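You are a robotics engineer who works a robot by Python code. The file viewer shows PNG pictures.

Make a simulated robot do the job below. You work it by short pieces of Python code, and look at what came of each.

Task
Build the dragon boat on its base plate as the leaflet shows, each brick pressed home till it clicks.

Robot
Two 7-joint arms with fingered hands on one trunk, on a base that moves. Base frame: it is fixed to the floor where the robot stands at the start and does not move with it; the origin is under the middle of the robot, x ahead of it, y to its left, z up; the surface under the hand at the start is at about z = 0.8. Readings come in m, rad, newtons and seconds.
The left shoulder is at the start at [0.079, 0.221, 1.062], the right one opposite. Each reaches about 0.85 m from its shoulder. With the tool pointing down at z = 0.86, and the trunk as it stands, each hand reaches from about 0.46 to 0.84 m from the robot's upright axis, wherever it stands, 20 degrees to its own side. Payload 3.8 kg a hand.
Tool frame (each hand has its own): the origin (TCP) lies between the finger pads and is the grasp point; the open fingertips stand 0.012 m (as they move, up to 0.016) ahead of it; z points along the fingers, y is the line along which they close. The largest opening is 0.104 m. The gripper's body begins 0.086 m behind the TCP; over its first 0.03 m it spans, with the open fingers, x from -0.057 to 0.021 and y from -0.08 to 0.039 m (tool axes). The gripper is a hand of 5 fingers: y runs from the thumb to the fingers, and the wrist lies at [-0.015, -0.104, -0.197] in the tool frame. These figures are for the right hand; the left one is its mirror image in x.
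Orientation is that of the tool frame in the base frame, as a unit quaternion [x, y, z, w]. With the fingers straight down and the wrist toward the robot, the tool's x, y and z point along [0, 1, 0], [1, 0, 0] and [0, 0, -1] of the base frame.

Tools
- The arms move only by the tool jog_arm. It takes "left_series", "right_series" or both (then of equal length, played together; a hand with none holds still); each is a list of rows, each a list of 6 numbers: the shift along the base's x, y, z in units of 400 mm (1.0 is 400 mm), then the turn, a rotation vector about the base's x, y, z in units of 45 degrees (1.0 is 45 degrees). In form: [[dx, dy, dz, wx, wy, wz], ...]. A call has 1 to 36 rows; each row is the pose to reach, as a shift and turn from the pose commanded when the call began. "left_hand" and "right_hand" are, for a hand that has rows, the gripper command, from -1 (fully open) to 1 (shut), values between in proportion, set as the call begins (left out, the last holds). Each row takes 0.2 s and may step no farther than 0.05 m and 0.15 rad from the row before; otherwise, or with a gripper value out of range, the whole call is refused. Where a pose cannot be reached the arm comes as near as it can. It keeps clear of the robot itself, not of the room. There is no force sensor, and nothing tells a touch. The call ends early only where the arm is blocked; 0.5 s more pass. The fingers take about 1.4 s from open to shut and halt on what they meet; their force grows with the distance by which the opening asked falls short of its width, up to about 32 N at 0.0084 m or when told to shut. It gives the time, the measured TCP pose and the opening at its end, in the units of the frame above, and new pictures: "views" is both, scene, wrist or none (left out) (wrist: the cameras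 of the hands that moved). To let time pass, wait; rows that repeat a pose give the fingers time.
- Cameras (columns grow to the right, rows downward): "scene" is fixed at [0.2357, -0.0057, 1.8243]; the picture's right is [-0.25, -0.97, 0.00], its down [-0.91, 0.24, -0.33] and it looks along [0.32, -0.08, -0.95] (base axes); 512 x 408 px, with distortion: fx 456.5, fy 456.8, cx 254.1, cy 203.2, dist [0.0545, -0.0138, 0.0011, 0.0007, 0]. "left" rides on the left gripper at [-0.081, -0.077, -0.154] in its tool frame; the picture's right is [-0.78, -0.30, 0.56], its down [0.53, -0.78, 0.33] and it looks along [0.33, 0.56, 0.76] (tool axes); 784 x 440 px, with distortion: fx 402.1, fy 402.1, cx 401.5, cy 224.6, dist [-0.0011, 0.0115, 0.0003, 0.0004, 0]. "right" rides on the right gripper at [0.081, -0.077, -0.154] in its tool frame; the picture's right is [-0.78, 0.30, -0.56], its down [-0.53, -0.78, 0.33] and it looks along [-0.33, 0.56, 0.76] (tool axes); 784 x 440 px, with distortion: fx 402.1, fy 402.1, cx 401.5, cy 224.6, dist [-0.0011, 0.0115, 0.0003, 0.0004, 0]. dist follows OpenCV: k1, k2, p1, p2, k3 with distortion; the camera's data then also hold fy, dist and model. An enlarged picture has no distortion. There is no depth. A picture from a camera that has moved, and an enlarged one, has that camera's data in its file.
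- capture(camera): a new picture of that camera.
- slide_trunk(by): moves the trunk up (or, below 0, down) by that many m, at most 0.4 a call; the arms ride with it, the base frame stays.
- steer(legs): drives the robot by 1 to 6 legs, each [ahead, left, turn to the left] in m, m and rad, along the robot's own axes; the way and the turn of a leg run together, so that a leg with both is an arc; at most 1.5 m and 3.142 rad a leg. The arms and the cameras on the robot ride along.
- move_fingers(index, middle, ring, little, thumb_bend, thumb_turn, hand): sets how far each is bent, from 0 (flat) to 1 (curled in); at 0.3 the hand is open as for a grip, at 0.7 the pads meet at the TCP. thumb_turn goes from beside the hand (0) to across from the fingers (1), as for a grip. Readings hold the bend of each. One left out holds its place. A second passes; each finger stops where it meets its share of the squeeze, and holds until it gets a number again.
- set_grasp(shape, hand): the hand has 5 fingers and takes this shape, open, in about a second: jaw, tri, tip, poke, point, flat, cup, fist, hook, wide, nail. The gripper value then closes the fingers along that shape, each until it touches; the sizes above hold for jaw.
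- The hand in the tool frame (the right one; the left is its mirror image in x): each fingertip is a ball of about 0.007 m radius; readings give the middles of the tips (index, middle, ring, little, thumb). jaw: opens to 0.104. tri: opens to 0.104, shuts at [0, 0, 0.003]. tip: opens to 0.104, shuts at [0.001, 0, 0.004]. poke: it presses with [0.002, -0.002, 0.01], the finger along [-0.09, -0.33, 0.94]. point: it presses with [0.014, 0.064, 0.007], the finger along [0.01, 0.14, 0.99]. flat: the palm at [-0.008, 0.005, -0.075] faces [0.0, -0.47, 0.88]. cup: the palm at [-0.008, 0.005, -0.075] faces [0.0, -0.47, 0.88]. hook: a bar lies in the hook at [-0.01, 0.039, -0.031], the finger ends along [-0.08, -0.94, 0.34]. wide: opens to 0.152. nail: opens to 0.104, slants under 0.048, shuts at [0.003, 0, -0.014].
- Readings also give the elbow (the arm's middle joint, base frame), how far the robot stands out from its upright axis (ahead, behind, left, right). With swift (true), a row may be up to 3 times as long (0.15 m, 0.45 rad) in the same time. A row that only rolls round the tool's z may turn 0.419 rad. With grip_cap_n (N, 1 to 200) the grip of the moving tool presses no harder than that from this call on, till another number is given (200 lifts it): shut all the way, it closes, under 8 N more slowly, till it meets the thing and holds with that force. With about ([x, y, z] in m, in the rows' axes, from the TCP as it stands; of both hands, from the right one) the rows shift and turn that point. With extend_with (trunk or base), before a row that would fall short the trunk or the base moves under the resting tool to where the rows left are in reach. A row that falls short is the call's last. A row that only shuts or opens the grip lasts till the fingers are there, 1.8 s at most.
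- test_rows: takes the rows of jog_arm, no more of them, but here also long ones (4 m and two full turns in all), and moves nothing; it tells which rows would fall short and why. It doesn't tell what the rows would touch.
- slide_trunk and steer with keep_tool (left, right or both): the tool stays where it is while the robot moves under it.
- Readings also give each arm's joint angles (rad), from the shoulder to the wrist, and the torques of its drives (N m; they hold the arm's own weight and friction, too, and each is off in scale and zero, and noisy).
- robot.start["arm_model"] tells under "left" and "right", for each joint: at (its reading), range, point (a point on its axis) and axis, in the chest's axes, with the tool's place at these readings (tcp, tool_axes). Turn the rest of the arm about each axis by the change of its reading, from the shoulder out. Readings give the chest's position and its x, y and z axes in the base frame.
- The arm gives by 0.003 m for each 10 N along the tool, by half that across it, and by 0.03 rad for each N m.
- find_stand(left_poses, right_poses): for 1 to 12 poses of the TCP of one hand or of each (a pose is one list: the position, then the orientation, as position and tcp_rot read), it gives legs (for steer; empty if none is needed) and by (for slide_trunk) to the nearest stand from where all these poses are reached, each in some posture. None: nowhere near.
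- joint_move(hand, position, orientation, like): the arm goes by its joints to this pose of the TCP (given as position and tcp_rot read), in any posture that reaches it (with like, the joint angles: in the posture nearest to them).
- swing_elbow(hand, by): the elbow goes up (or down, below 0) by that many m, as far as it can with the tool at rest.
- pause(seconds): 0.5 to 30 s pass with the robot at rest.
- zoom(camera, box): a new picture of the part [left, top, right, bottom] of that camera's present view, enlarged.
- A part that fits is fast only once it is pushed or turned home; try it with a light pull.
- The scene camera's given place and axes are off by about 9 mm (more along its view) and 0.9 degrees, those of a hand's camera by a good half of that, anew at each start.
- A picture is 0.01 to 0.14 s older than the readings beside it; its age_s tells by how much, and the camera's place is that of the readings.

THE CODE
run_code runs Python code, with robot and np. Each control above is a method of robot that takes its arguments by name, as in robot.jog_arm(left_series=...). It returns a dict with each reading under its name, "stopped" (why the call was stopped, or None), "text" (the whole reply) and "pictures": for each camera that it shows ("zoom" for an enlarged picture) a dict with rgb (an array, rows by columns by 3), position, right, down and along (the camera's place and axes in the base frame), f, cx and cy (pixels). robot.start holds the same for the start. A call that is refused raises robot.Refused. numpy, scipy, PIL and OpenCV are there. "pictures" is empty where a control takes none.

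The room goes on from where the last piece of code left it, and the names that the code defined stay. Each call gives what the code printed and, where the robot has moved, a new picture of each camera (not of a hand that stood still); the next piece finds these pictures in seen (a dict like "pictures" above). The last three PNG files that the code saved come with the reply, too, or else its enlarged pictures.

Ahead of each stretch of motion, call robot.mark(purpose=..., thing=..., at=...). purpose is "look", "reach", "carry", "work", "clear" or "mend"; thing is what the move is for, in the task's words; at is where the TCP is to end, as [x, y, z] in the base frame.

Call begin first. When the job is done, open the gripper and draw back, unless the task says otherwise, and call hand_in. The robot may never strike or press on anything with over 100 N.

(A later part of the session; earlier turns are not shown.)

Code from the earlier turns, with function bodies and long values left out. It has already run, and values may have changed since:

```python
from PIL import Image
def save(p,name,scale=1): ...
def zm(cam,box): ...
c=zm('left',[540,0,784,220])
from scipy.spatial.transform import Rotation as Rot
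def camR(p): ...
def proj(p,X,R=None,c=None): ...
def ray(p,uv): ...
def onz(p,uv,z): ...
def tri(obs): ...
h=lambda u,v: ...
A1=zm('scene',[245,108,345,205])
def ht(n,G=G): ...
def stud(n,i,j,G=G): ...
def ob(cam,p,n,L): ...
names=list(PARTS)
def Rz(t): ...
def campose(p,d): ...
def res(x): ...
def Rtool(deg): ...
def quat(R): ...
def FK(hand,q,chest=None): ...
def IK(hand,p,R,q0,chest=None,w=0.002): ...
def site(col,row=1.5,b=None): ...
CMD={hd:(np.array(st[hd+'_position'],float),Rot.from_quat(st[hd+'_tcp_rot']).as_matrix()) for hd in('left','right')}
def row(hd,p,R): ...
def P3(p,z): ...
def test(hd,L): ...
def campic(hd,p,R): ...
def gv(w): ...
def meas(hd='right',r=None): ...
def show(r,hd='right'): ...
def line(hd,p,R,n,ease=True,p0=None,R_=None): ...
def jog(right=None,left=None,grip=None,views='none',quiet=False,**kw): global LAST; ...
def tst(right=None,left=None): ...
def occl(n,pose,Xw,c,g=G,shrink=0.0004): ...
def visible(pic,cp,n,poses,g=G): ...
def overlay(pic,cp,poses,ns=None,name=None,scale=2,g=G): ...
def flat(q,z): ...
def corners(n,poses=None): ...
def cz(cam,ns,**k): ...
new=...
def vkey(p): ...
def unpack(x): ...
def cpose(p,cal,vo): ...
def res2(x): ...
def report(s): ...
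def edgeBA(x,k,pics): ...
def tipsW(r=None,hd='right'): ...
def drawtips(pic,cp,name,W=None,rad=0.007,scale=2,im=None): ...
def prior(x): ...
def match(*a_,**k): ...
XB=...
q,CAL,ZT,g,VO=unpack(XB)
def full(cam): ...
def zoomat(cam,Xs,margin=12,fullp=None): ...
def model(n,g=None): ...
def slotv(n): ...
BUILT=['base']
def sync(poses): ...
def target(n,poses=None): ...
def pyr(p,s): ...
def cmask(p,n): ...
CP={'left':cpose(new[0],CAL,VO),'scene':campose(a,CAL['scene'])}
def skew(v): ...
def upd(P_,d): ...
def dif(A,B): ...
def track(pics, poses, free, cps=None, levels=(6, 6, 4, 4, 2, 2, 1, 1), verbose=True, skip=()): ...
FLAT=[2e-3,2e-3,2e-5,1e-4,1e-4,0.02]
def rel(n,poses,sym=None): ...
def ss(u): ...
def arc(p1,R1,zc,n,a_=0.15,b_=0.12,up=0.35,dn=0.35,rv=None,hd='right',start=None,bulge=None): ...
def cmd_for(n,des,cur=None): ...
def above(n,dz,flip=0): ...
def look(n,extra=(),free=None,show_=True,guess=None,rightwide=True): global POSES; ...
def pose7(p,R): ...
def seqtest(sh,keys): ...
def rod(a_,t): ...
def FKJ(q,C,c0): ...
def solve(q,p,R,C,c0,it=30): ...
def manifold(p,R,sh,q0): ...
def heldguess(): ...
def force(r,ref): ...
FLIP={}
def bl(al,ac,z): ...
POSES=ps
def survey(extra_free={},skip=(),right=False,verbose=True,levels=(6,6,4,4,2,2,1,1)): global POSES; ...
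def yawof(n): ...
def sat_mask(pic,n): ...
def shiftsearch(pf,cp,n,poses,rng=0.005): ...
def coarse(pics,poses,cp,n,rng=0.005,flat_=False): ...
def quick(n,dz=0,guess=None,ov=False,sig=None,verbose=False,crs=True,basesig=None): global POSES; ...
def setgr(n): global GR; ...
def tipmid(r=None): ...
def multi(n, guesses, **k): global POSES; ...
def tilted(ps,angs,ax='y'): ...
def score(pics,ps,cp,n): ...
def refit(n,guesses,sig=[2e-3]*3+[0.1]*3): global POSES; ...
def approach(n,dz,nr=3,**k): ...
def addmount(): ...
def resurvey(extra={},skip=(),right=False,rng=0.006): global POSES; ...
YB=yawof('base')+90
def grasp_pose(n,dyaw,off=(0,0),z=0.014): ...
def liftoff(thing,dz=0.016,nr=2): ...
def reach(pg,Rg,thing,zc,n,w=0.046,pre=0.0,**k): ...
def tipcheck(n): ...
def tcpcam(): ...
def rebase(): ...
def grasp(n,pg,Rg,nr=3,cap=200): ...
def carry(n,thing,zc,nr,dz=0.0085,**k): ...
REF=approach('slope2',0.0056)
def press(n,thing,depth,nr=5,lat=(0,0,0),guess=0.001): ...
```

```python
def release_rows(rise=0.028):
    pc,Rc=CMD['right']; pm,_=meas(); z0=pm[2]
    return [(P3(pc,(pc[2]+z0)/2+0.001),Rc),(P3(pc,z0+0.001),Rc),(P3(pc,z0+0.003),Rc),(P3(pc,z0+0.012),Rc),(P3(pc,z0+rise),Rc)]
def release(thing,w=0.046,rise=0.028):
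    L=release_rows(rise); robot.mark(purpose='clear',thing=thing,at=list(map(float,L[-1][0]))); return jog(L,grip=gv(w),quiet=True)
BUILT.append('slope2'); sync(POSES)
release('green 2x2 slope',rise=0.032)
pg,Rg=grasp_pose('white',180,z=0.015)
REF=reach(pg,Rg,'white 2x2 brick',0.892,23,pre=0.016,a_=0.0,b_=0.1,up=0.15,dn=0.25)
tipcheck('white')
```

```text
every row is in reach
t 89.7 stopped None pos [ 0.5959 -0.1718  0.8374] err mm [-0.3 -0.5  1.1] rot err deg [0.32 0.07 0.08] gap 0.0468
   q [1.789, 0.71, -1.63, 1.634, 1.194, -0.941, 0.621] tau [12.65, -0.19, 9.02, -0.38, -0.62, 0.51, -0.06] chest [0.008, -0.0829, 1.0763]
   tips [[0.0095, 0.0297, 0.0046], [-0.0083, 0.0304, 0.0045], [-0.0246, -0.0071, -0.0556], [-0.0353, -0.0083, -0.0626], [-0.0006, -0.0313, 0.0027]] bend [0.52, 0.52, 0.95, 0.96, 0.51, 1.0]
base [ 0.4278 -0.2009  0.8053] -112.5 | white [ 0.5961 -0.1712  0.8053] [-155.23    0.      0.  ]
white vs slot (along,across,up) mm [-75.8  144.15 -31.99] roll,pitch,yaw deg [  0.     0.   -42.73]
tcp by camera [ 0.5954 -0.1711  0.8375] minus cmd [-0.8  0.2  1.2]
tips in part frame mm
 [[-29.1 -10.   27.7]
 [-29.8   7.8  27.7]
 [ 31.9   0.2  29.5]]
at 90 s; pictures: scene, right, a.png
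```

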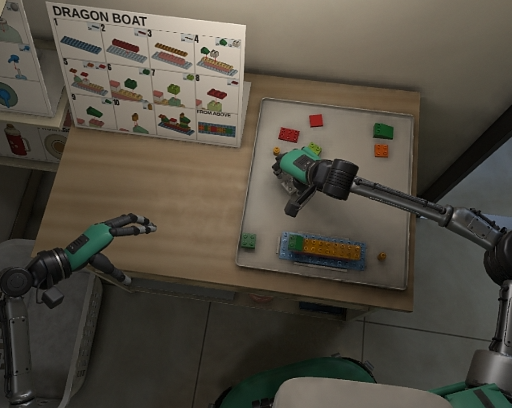

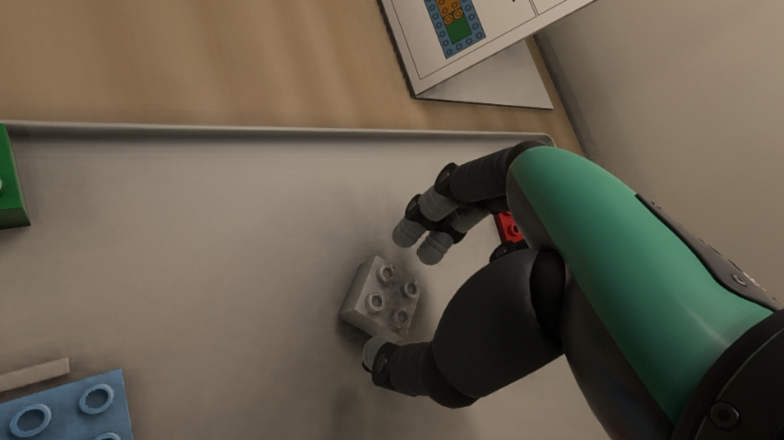

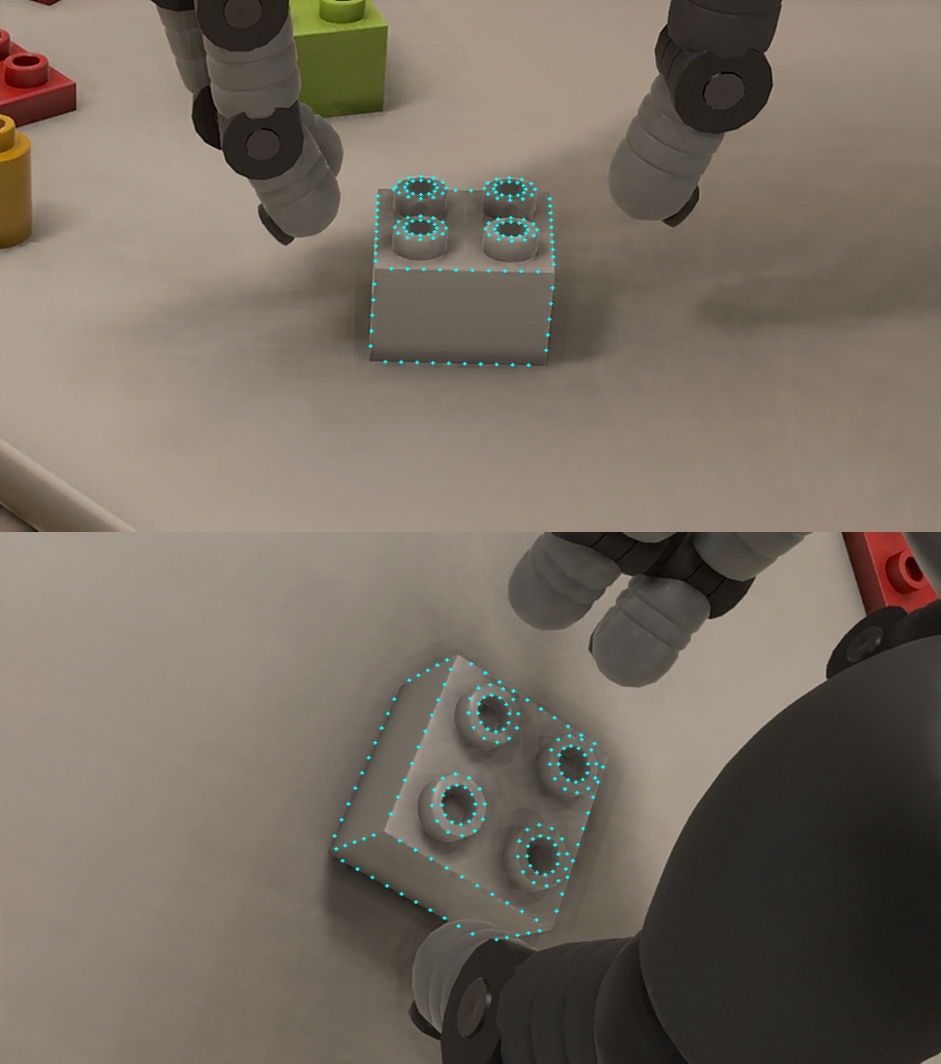

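```python
def check(ns,name='b.png',cams_=('left','scene')):
    ps=dict(POSES); sync(ps); fl=full('left'); pics=[zoomat('left',corners('base'),margin=5,fullp=fl)]
    for n in ns: pics.append(zoomat('left',corners(n,ps),margin=10,fullp=fl))
    if 'scene' in cams_:
        p=zm('scene',[268,205,378,293]); p['cam']='scene'; pics.append(p)
    ps,cp=track(pics,ps,{'base':FLAT},verbose=False,levels=(4,2,1))
    fr={n:[1e-4,1e-4,2e-3,0.05,0.05,0.005] for n in ns}; fr['base']=FLAT
    ps,cp=track(pics,ps,fr,cps=cp,verbose=False,levels=(2,2,1,1))
    for n in ns: print('  check',end=' '); rel(n,ps)
    if name: save(pics[1],name,1.3)
check(['slope2'])
rebase(); pg,Rg=grasp_pose('white',180,z=0.015); FLIP['white']=-90
grasp('white',pg,Rg)
carry('white','white 2x2 brick',0.885,13)
```

```text
check slope2 vs slot (along,across,up) mm [ 0.   -0.1   0.29] roll,pitch,yaw deg [-0.22 -1.04 -0.37]
t 92.0 stopped None pos [ 0.5965 -0.17    0.8197] err mm [ 0.4  1.2 -0.6] rot err deg [-0.29  0.19 -0.02] gap 0.0281
   q [1.763, 0.702, -1.641, 1.623, 1.166, -0.925, 0.63] tau [12.65, -0.46, 9.07, -0.48, -0.51, 0.55, -0.1] chest [0.008, -0.083, 1.0763]
   tips [[0.0078, 0.018, 0.0041], [-0.0092, 0.0187, 0.0035], [-0.0244, -0.0075, -0.0575], [-0.0371, -0.0079, -0.0635], [0.0, -0.0231, 0.0024]] bend [0.62, 0.62, 0.96, 0.97, 0.58, 1.0]
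base [ 0.4278 -0.2009  0.8053] -112.51 | white [ 0.5922 -0.1727  0.8057] [-155.13    0.05    0.34]
white vs slot (along,across,up) mm [-73.04 141.09 -31.61] roll,pitch,yaw deg [ 0.19 -0.3  47.38]
score (111, 137)
[[-23.   -8.3   9.8]
 [-23.7   8.7  10.4]
 [ 18.1  -0.6  11.8]]
every row is in reach
t 95.0 stopped None pos [ 0.4384 -0.1891  0.8605] err mm [ 0.8 -1.   0.1] rot err deg [-0.01  0.02 -0.22] gap 0.0206
   q [1.89, 0.768, -1.67, 2.25, 0.969, -1.689, 1.862] tau [10.04, -0.66, 7.81, -1.04, -0.97, -0.04, -0.13] chest [0.0082, -0.083, 1.076]
   tips [[0.01, 0.0183, 0.0039], [-0.0058, 0.0174, 0.0048], [-0.0246, -0.005, -0.0652], [-0.0378, -0.0063, -0.0693], [0.0009, -0.0225, 0.0037]] bend [0.62, 0.61, 1.0, 1.0, 0.58, 1.0]
base [ 0.4277 -0.2009  0.8053] -112.56 | white [ 0.4362 -0.1881  0.8454] [160.16  -0.02  -0.74]
white vs slot (along,across,up) mm [0.91 2.85 8.08] roll,pitch,yaw deg [-0.03  0.75  2.72]
score (208, 247)
at 95 s; pictures: scene, right, b.png, a.png
```

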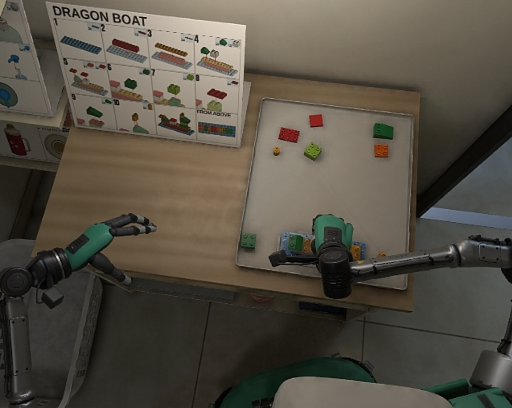

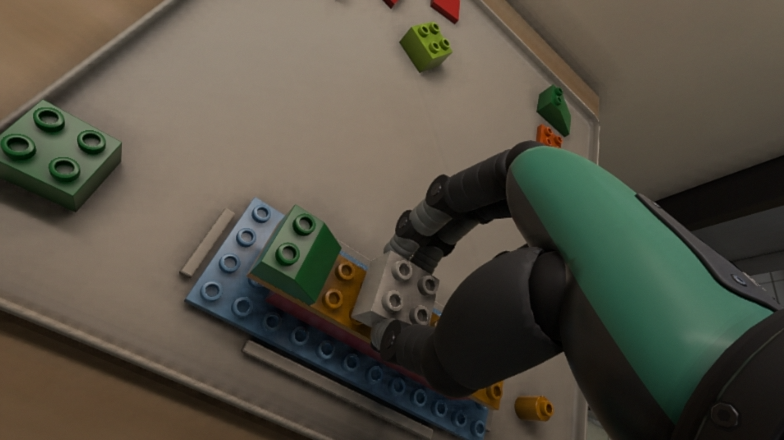

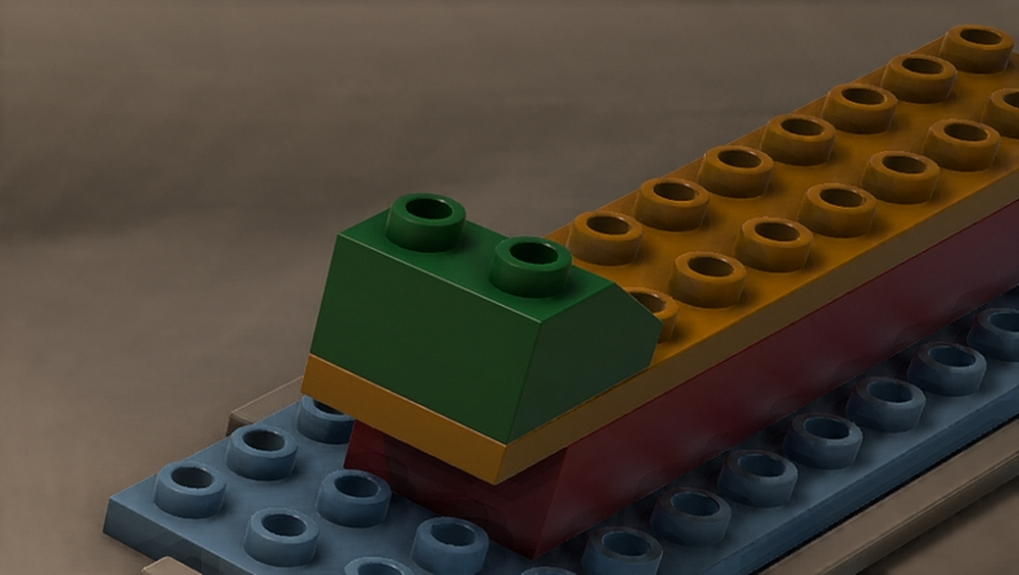

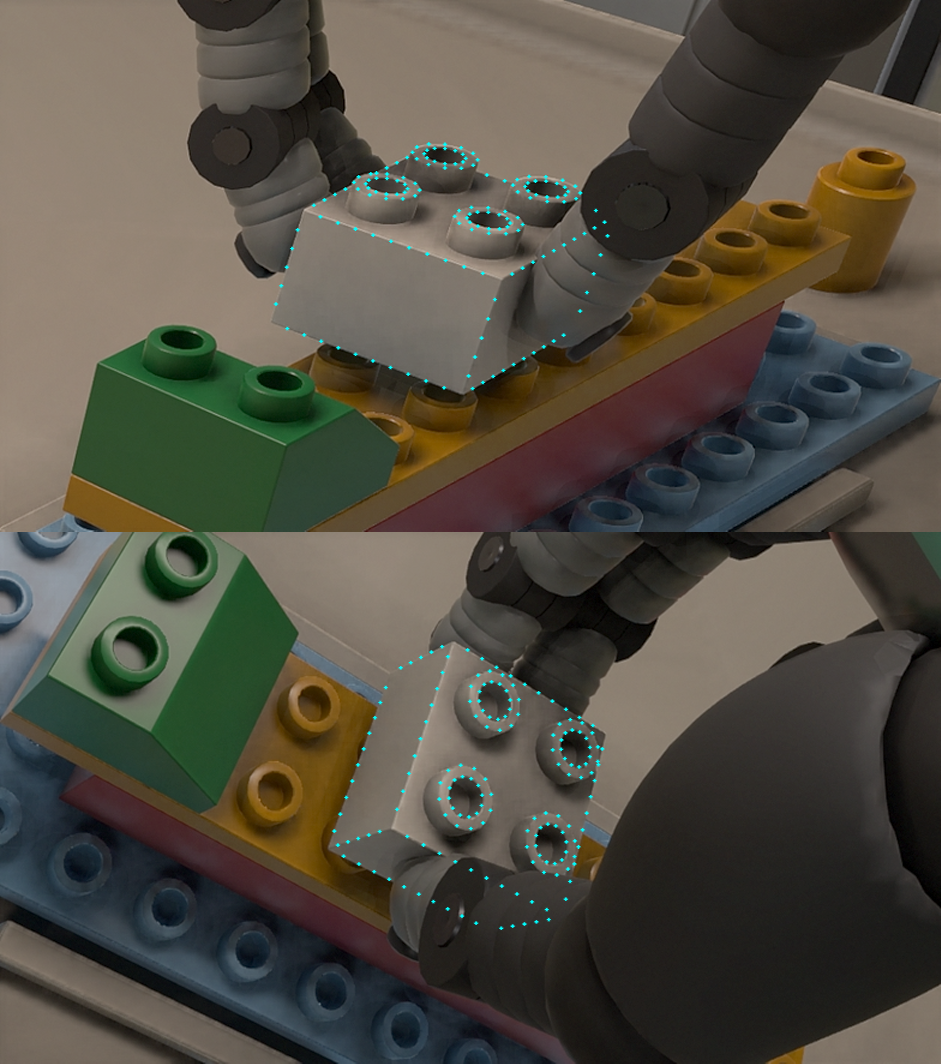

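```python
def check2(ns,name='b.png',gam=0.6):
    ps=dict(POSES); sync(ps); fl=full('left'); fr_=full('right'); pics=[zoomat('left',corners('base'),margin=5,fullp=fl),zoomat('right',corners('base'),margin=5,fullp=fr_)]
    for n in ns: pics+=[zoomat('left',corners(n,ps),margin=10,fullp=fl),zoomat('right',corners(n,ps),margin=10,fullp=fr_)]
    ps,cp=track(pics,ps,{'base':FLAT},verbose=False,levels=(4,4,2,1))
    fr={n:[5e-4,5e-4,2e-3,0.05,0.05,0.01] for n in ns}; fr['base']=FLAT
    ps,cp=track(pics,ps,fr,cps=cp,verbose=False,levels=(2,2,1,1))
    for n in ns: print('  check',end=' '); rel(n,ps)
    im=np.concatenate([pics[2]['rgb'],pics[3]['rgb']],0); save((255*(im/255.)**gam).astype(np.uint8),name,1.4)
check2(['slope2'])
p=zoomat('right',(np.array([[0.016,-0.016,0],[0.016,0.016,0],[-0.016,-0.016,0]])@POSES['slope2'][0].T+POSES['slope2'][1]),margin=5); save((255*(p['rgb']/255.)**0.55).astype(np.uint8),'c.png',1.5)
```

```text
check slope2 vs slot (along,across,up) mm [ 0.06 -0.05  0.19] roll,pitch,yaw deg [-0.36 -0.81 -0.38]
at 95 s; pictures: b.png, c.png
```

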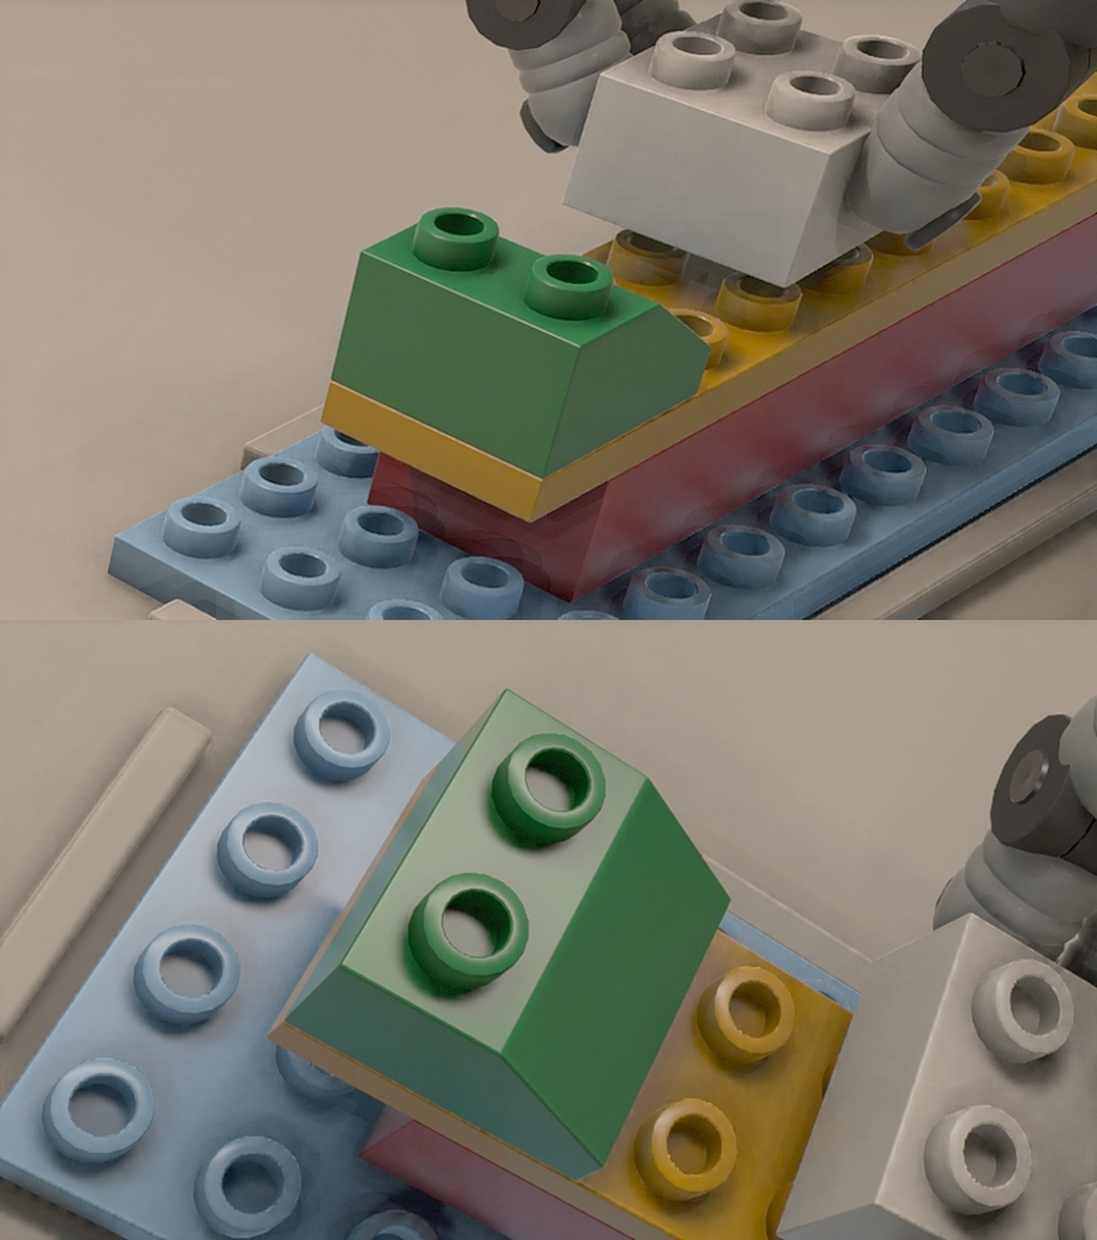

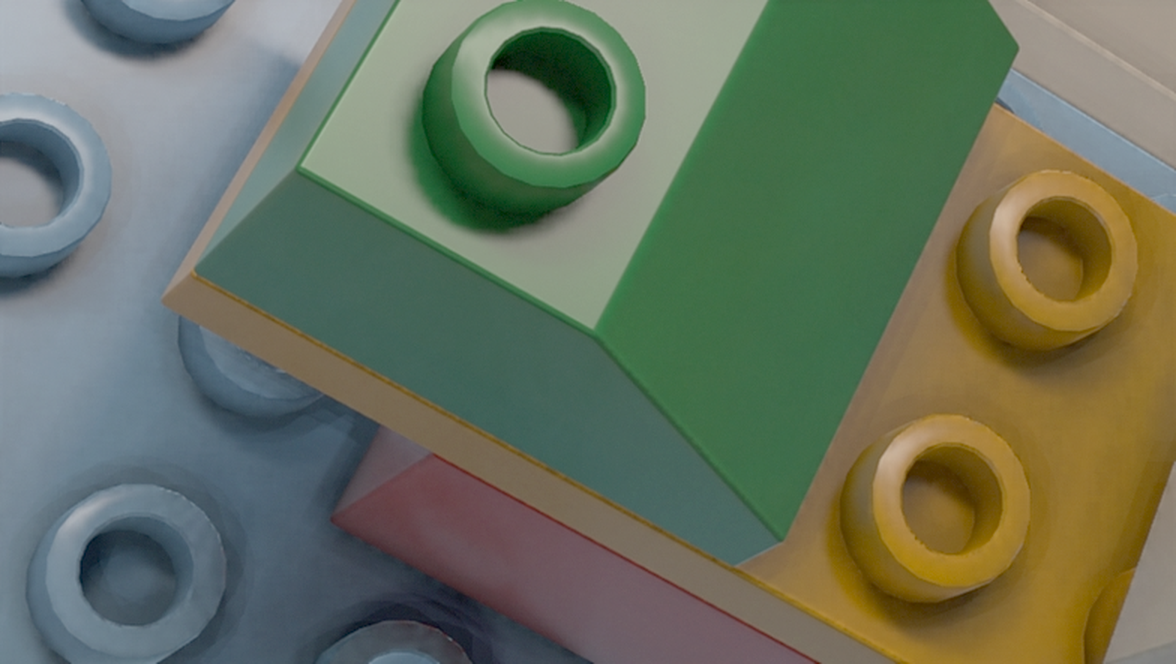

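```python
q_,_,_,_,_=unpack(XB); ps0={n:flat(q_[n],ZT) for n in names}
_B=list(BUILT); BUILT[:]=['base']
_CP=dict(CP)
for pl in ([new[1],A1],[c,A1]):
    CP['left']=cpose(pl[0],CAL,VO)
    ps,cp=track(pl,ps0,{'slope2':[5e-4,5e-4,2e-3,0.05,0.05,0.01],'white':[5e-4,5e-4,2e-3,0.05,0.05,0.01]},verbose=False,levels=(2,1,1))
    for n in('slope2','white'): print(n,((ps[n][1]-ps0[n][1])@ps0[n][0]*1e3).round(2),np.degrees(Rot.from_matrix(ps0[n][0].T@ps[n][0]).as_rotvec()).round(2))
CP.update(_CP); BUILT[:]=_B
pl=zoomat('left',corners('slope2'),margin=5)
ps,cp=track([pl,LP[2],p],POSES,{'base':FLAT},verbose=False,levels=(2,1,1),skip=('slope2',))
def crop_ov(pic,cp_,ps,ns,X,half=90,scale=5):
    im=overlay(pic,cp_,ps,ns=ns,scale=scale); u=((proj(pic,X,*cp_)[0]+.5)*scale).astype(int); h_=half*scale
    im=np.pad(im,((h_,h_),(h_,h_),(0,0))); return im[u[1]:u[1]+2*h_,u[0]:u[0]+2*h_]
X=ps['slope2'][1]+ps['slope2'][0]@[0.003,-0.016,0.003]
Image.fromarray(crop_ov(pl,cp['left'],ps,['slope2'],X)).save('a.png')
Image.fromarray(crop_ov(p,cp['right'],ps,['slope2'],X+ps['slope2'][0]@[0.008,0,0],half=130,scale=3)).save('b.png')
```

```text
slope2 [0.12 0.16 0.15] [ 0.06 -0.19  0.13]
white [ 0.07 -0.    0.06] [ 0.16 -0.    0.1 ]
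slope2 [0.15 0.04 0.06] [ 0.05 -0.44 -0.02]
white [ 0.08 -0.04  0.52] [0.4  0.21 0.06]
at 95 s; pictures: a.png, b.png
```

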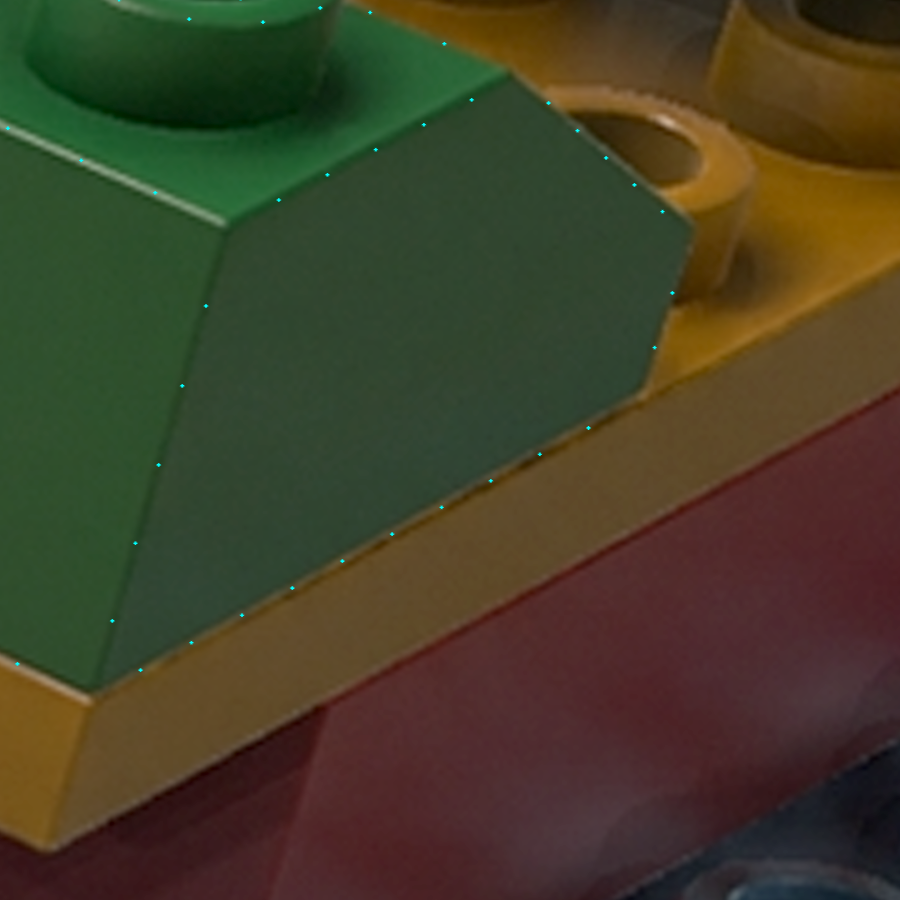

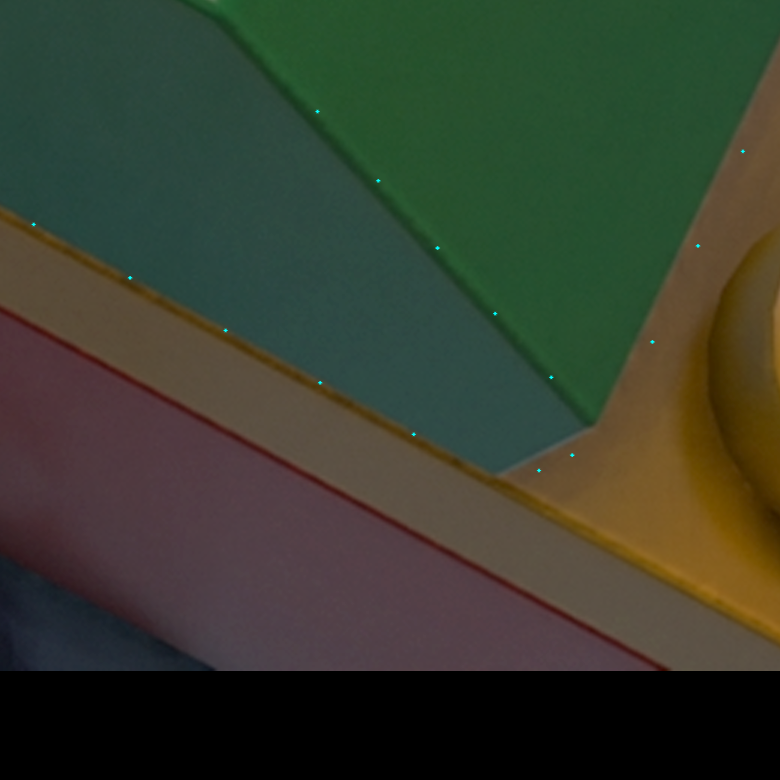

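```python
REF=approach('white',0.0058)
```

```text
t 96.2 stopped None pos [ 0.437  -0.1843  0.8577] err mm [ 1.6  1.7 -0.4] rot err deg [ 0.13  0.2  -0.24] gap 0.0207
   q [1.883, 0.73, -1.669, 2.229, 0.983, -1.737, 1.911] tau [9.7, 0.44, 7.52, -0.84, -1.1, -0.07, -0.11] chest [0.0081, -0.0829, 1.076]
   tips [[0.01, 0.0183, 0.0039], [-0.0058, 0.0174, 0.0048], [-0.0246, -0.005, -0.0652], [-0.0378, -0.0063, -0.0693], [0.0008, -0.0224, 0.0033]] bend [0.62, 0.62, 1.0, 1.0, 0.58, 1.0]
base [ 0.4278 -0.201   0.8053] -112.53 | white [ 0.434  -0.1844  0.8429] [155.68  -0.     0.21]
white vs slot (along,across,up) mm [-1.7  -0.62  5.59] roll,pitch,yaw deg [ 0.   -0.2  -1.79]
score (213, 260)
at 96 s; pictures: scene, right, a.png
```

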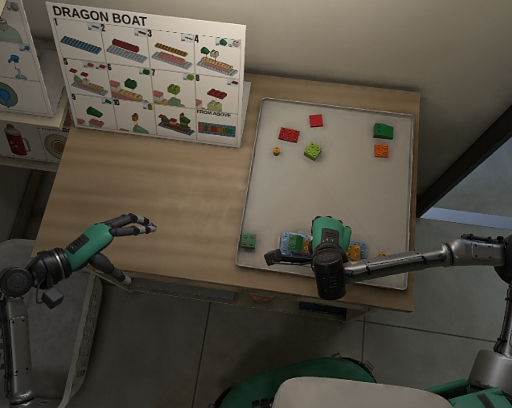

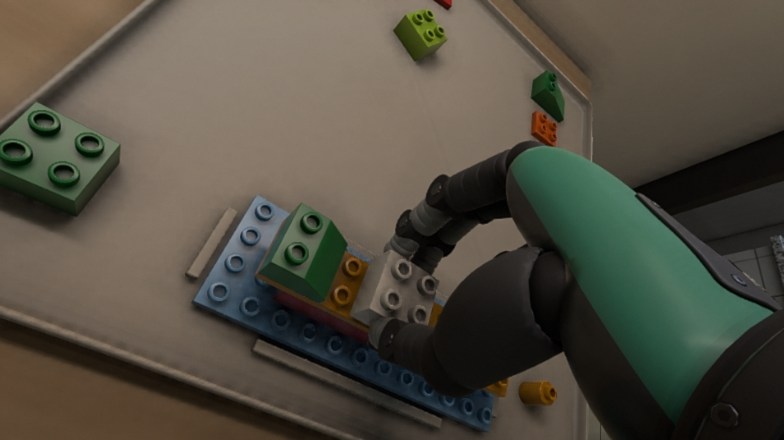

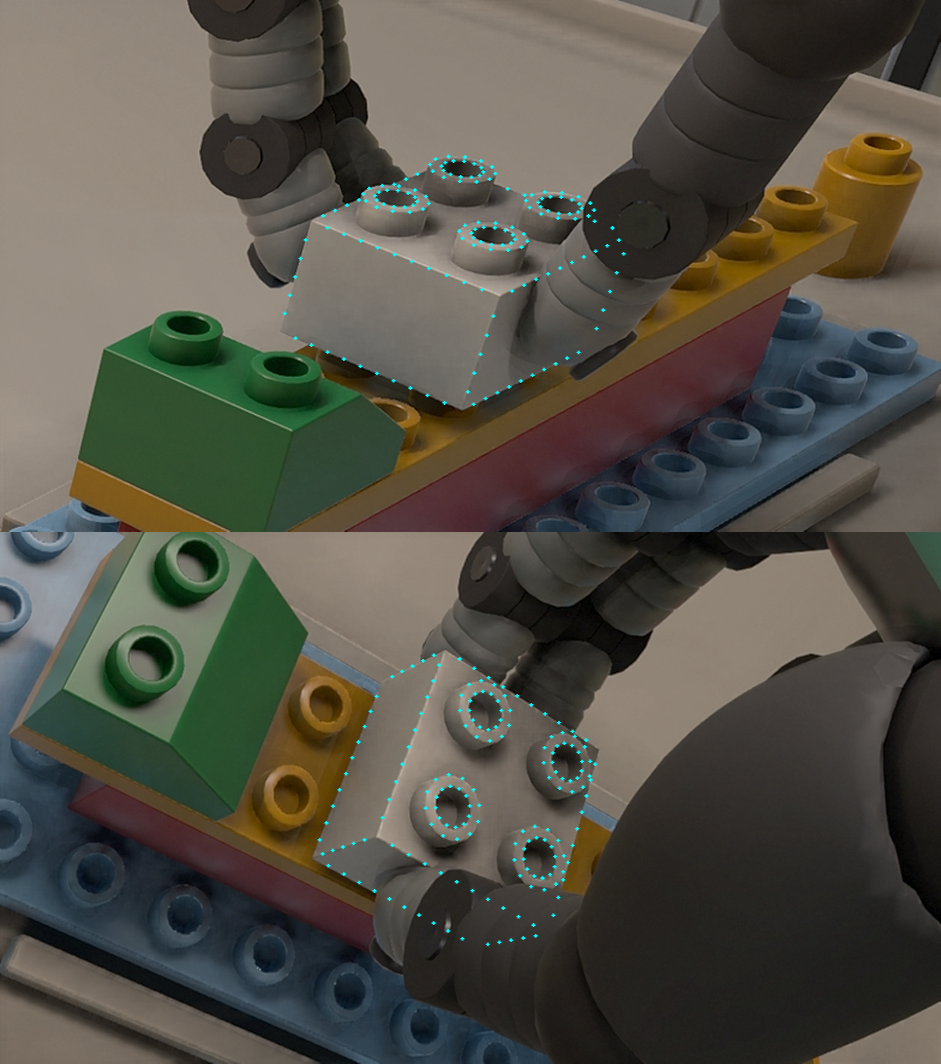

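```python
quick('white',guess=POSES['white'],crs=False)
REF=approach('white',0.005,nr=2)
```

```text
base [ 0.4278 -0.2009  0.8053] -112.55 | white [ 0.434  -0.1843  0.8429] [155.66   0.03   0.19]
white vs slot (along,across,up) mm [-1.72 -0.63  5.6 ] roll,pitch,yaw deg [ 0.04 -0.17 -1.8 ]
t 96.9 stopped None pos [ 0.4376 -0.1874  0.8571] err mm [ 2.3  0.5 -0.4] rot err deg [-0.08  0.08 -0.13] gap 0.0207
   q [1.883, 0.747, -1.672, 2.239, 0.972, -1.712, 1.88] tau [9.99, 0.34, 7.43, -0.37, -1.15, -0.03, -0.12] chest [0.0081, -0.083, 1.076]
   tips [[0.0088, 0.0185, 0.0042], [-0.0077, 0.0173, 0.0031], [-0.0246, -0.005, -0.0652], [-0.0378, -0.0063, -0.0693], [0.0054, -0.0219, 0.0036]] bend [0.61, 0.63, 1.0, 1.0, 0.58, 0.99]
base [ 0.4277 -0.201   0.8053] -112.54 | white [ 0.4348 -0.186   0.842 ] [154.76  -0.     0.8 ]
white vs slot (along,across,up) mm [-0.48  0.82  4.68] roll,pitch,yaw deg [-0.01 -0.78 -2.69]
score (85, 229)
at 97 s; pictures: scene, a.png
```

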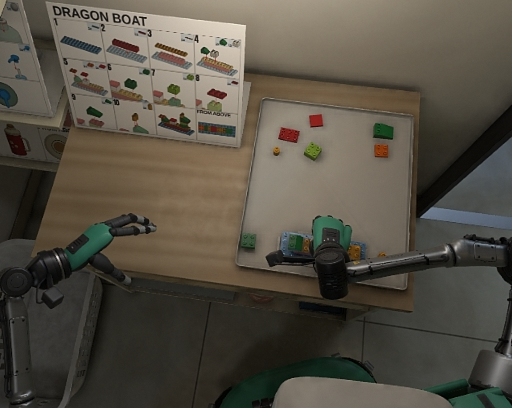

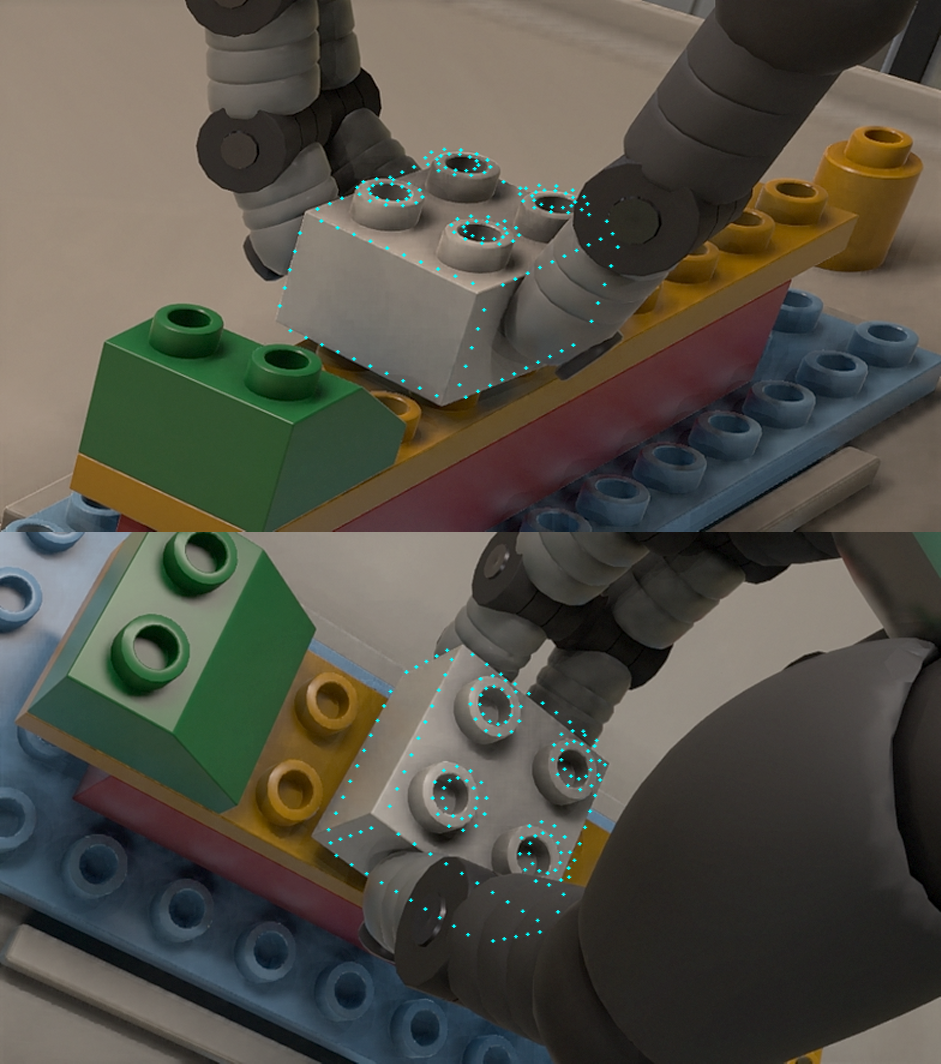

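```python
quick('white',guess=POSES['white'],crs=False)
refit('white',tilted(POSES['white'],[-4,-7,0,-10],'z'))
r=robot.capture(camera='right'); print(r.keys())
```

```text
base [ 0.4277 -0.2009  0.8053] -112.55 | white [ 0.4344 -0.185   0.8421] [149.65   0.36   1.32]
white vs slot (along,across,up) mm [-1.26  0.04  4.8 ] roll,pitch,yaw deg [ 0.29 -1.33 -7.8 ]
score (228, 267)
white vs slot (along,across,up) mm [-1.27  0.03  4.81] roll,pitch,yaw deg [ 0.28 -1.33 -7.82]
dict_keys(['stopped', 'text', 'taken', 'pictures'])
at 97 s; pictures: a.png
```

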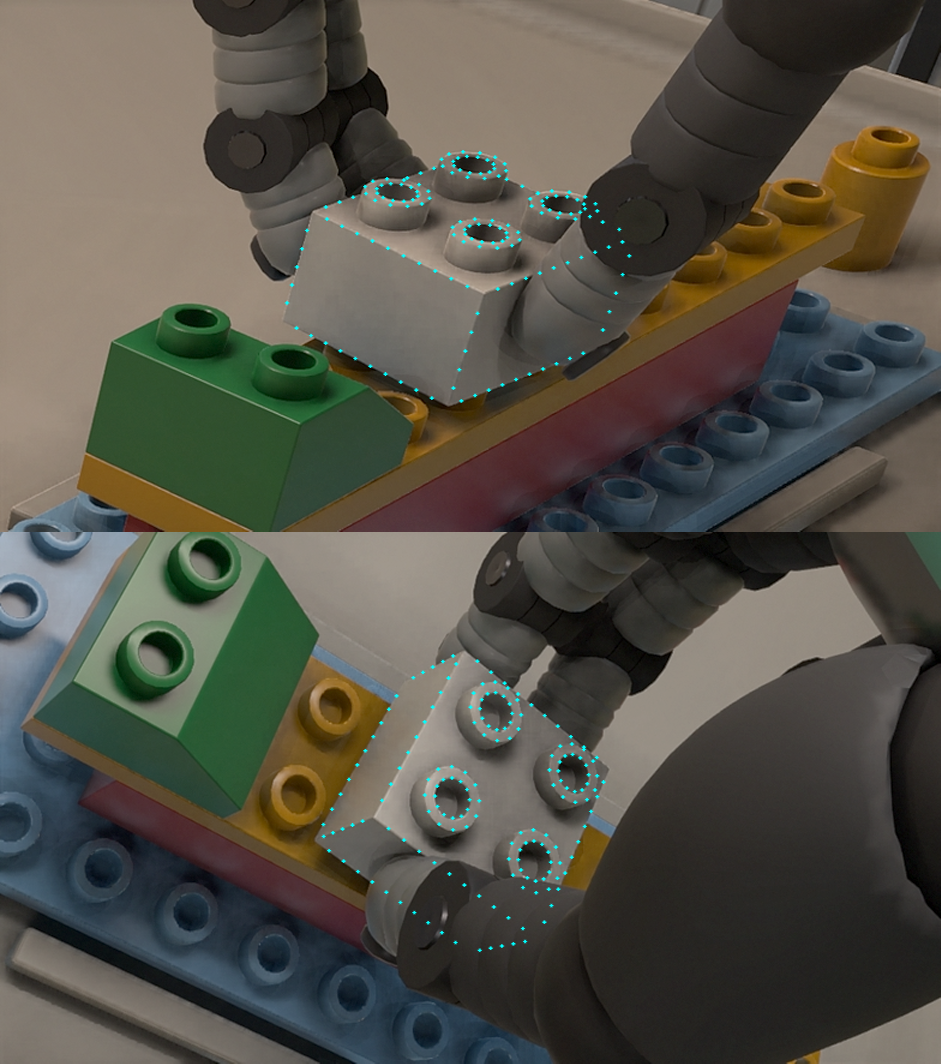

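```python
des=above('white',0.0056,-90); p1,R1=cmd_for('white',des); REF=jog(line('right',p1,R1,3),grip_cap_n=20)
quick('white',guess=des,sig=[2e-3]*3+[0.1]*3); print(score(LP[:2],POSES,CP,'white'))
```

```text
t 98.0 stopped None pos [ 0.4362 -0.1891  0.8575] err mm [ 1.   0.1 -0.8] rot err deg [ 0.01  0.05 -0.12] gap 0.0218
   q [1.906, 0.834, -1.691, 2.293, 0.953, -1.587, 1.759] tau [9.49, -0.64, 7.65, -0.34, -1.22, 0.03, -0.13] chest [0.0094, -0.084, 1.0743]
   tips [[0.0088, 0.0185, 0.0042], [-0.0096, 0.0175, 0.0034], [-0.0246, -0.005, -0.0652], [-0.0378, -0.0063, -0.0693], [0.0011, -0.0215, 0.0028]] bend [0.61, 0.62, 1.0, 1.0, 0.58, 1.0]
base [ 0.4277 -0.201   0.8053] -112.54 | white [ 0.4324 -0.1891  0.8426] [161.71  -0.56   0.2 ]
white vs slot (along,across,up) mm [ 3.24 -0.29  5.25] roll,pitch,yaw deg [-0.52 -0.21  4.26]
(203, 240)
at 98 s; pictures: scene, right, a.png
```

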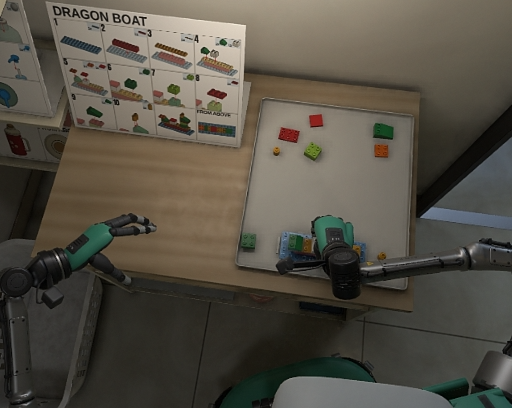

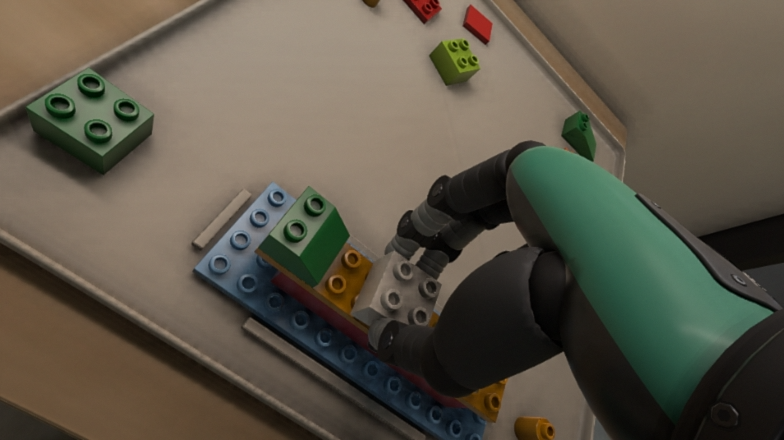

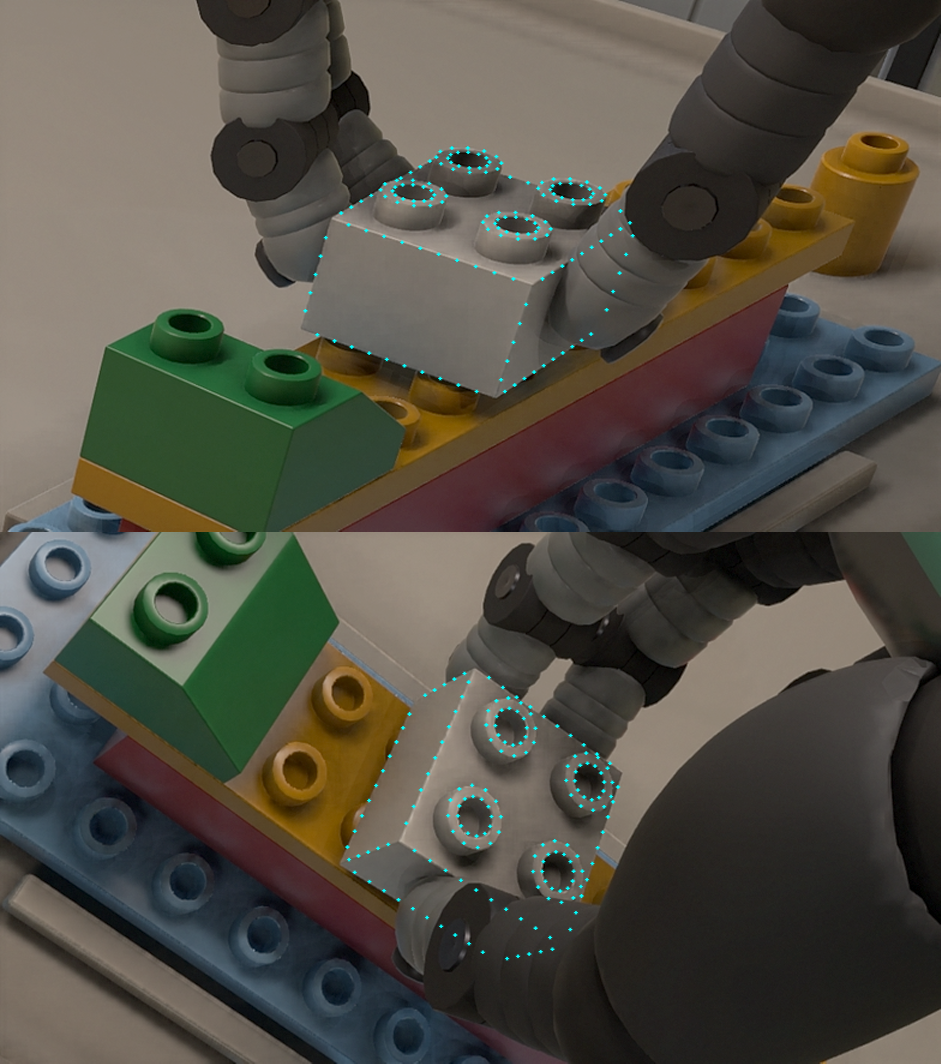

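```python
quick('white',guess=POSES['white'],crs=False)
des=above('white',0.0052,-90); p1,R1=cmd_for('white',des); REF=jog(line('right',p1,R1,3))
quick('white',guess=des,sig=[2e-3]*3+[0.1]*3); print(score(LP[:2],POSES,CP,'white'))
```

```text
base [ 0.4277 -0.201   0.8053] -112.54 | white [ 0.4324 -0.1891  0.8426] [161.72  -0.55   0.18]
white vs slot (along,across,up) mm [ 3.23 -0.3   5.24] roll,pitch,yaw deg [-0.52 -0.18  4.26]
t 99.0 stopped None pos [ 0.4383 -0.1851  0.858 ] err mm [ 1.8  1.5 -0.2] rot err deg [ 0.11  0.39 -0.13] gap 0.0226
   q [1.901, 0.791, -1.684, 2.272, 0.956, -1.644, 1.836] tau [10.16, -0.69, 7.71, -1.14, -1.01, -0.08, -0.09] chest [0.0095, -0.0839, 1.0743]
   tips [[0.0088, 0.0185, 0.0042], [-0.0096, 0.0175, 0.0034], [-0.0246, -0.005, -0.0652], [-0.0378, -0.0063, -0.0693], [-0.0001, -0.0235, 0.0026]] bend [0.61, 0.62, 1.0, 1.0, 0.58, 1.0]
base [ 0.4278 -0.2009  0.8053] -112.54 | white [ 0.4341 -0.1867  0.8425] [159.1   -0.22  -0.33]
white vs slot (along,across,up) mm [0.42 0.41 5.18] roll,pitch,yaw deg [-0.19  0.35  1.64]
(215, 258)
at 99 s; pictures: scene, right, a.png
```

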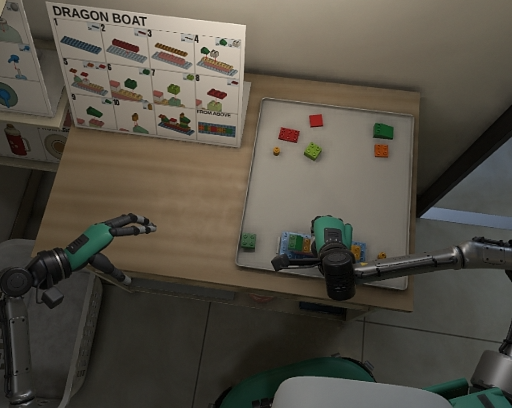

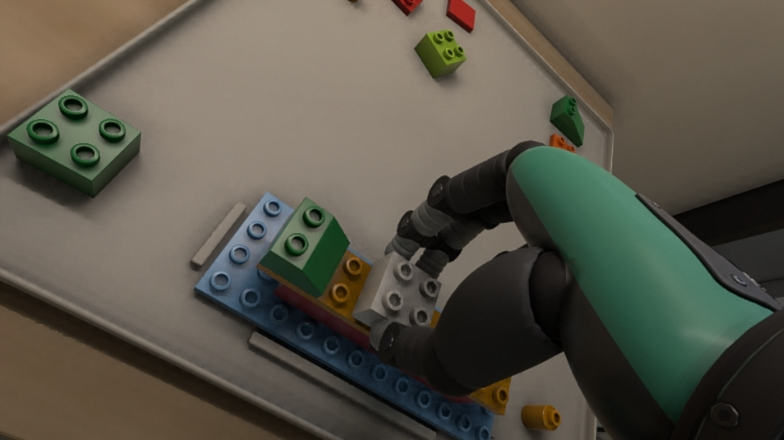

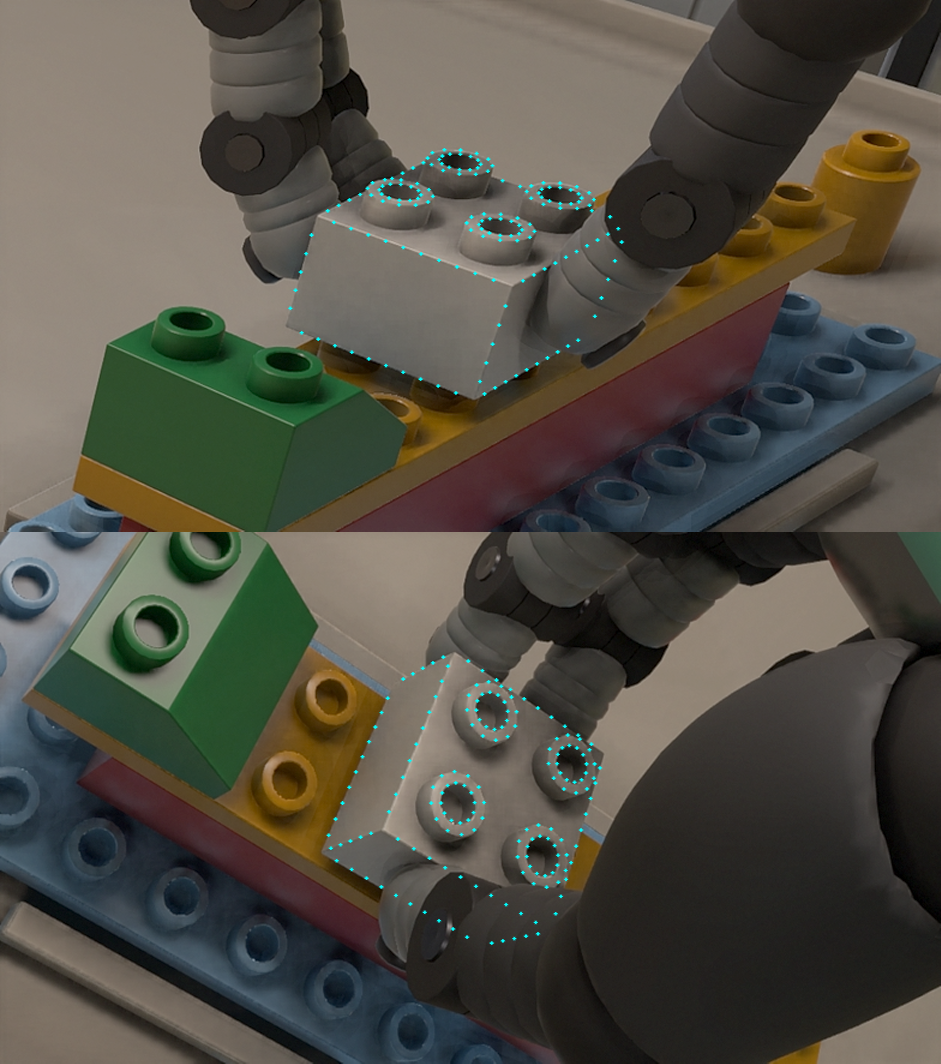

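```python
fw=lambda d: np.array([np.cos(np.radians(YB)),np.sin(np.radians(YB)),0])*d
press('white','white 2x2 brick',0.011,nr=6,lat=fw(0.001))
```

```text
t 100.8 stopped None pos [ 0.4385 -0.185   0.8501] err mm [1.3 1.4 8. ] rot err deg [ 0.14 -0.23  0.01] gap 0.0241
   q [1.878, 0.77, -1.695, 2.258, 0.927, -1.66, 1.869] tau [4.51, -0.43, 1.81, -1.13, 0.84, 0.54, -0.15] chest [0.0072, -0.084, 1.0746]
   tips [[0.0088, 0.0185, 0.0042], [-0.0099, 0.0181, 0.0031], [-0.0246, -0.005, -0.0652], [-0.0378, -0.0063, -0.0693], [-0.0001, -0.0235, 0.0026]] bend [0.62, 0.62, 1.0, 1.0, 0.58, 1.0]
force by hand N [  0.5   1.1 -16.8]
base [ 0.4278 -0.2008  0.8053] -112.5 | white [ 0.4339 -0.1861  0.8373] [157.47  -0.07   0.32]
white vs slot (along,across,up) mm [ 0.09  0.01 -0.06] roll,pitch,yaw deg [-0.04 -0.3  -0.03]
score (208, 241)
at 101 s; pictures: scene, right, a.png
```

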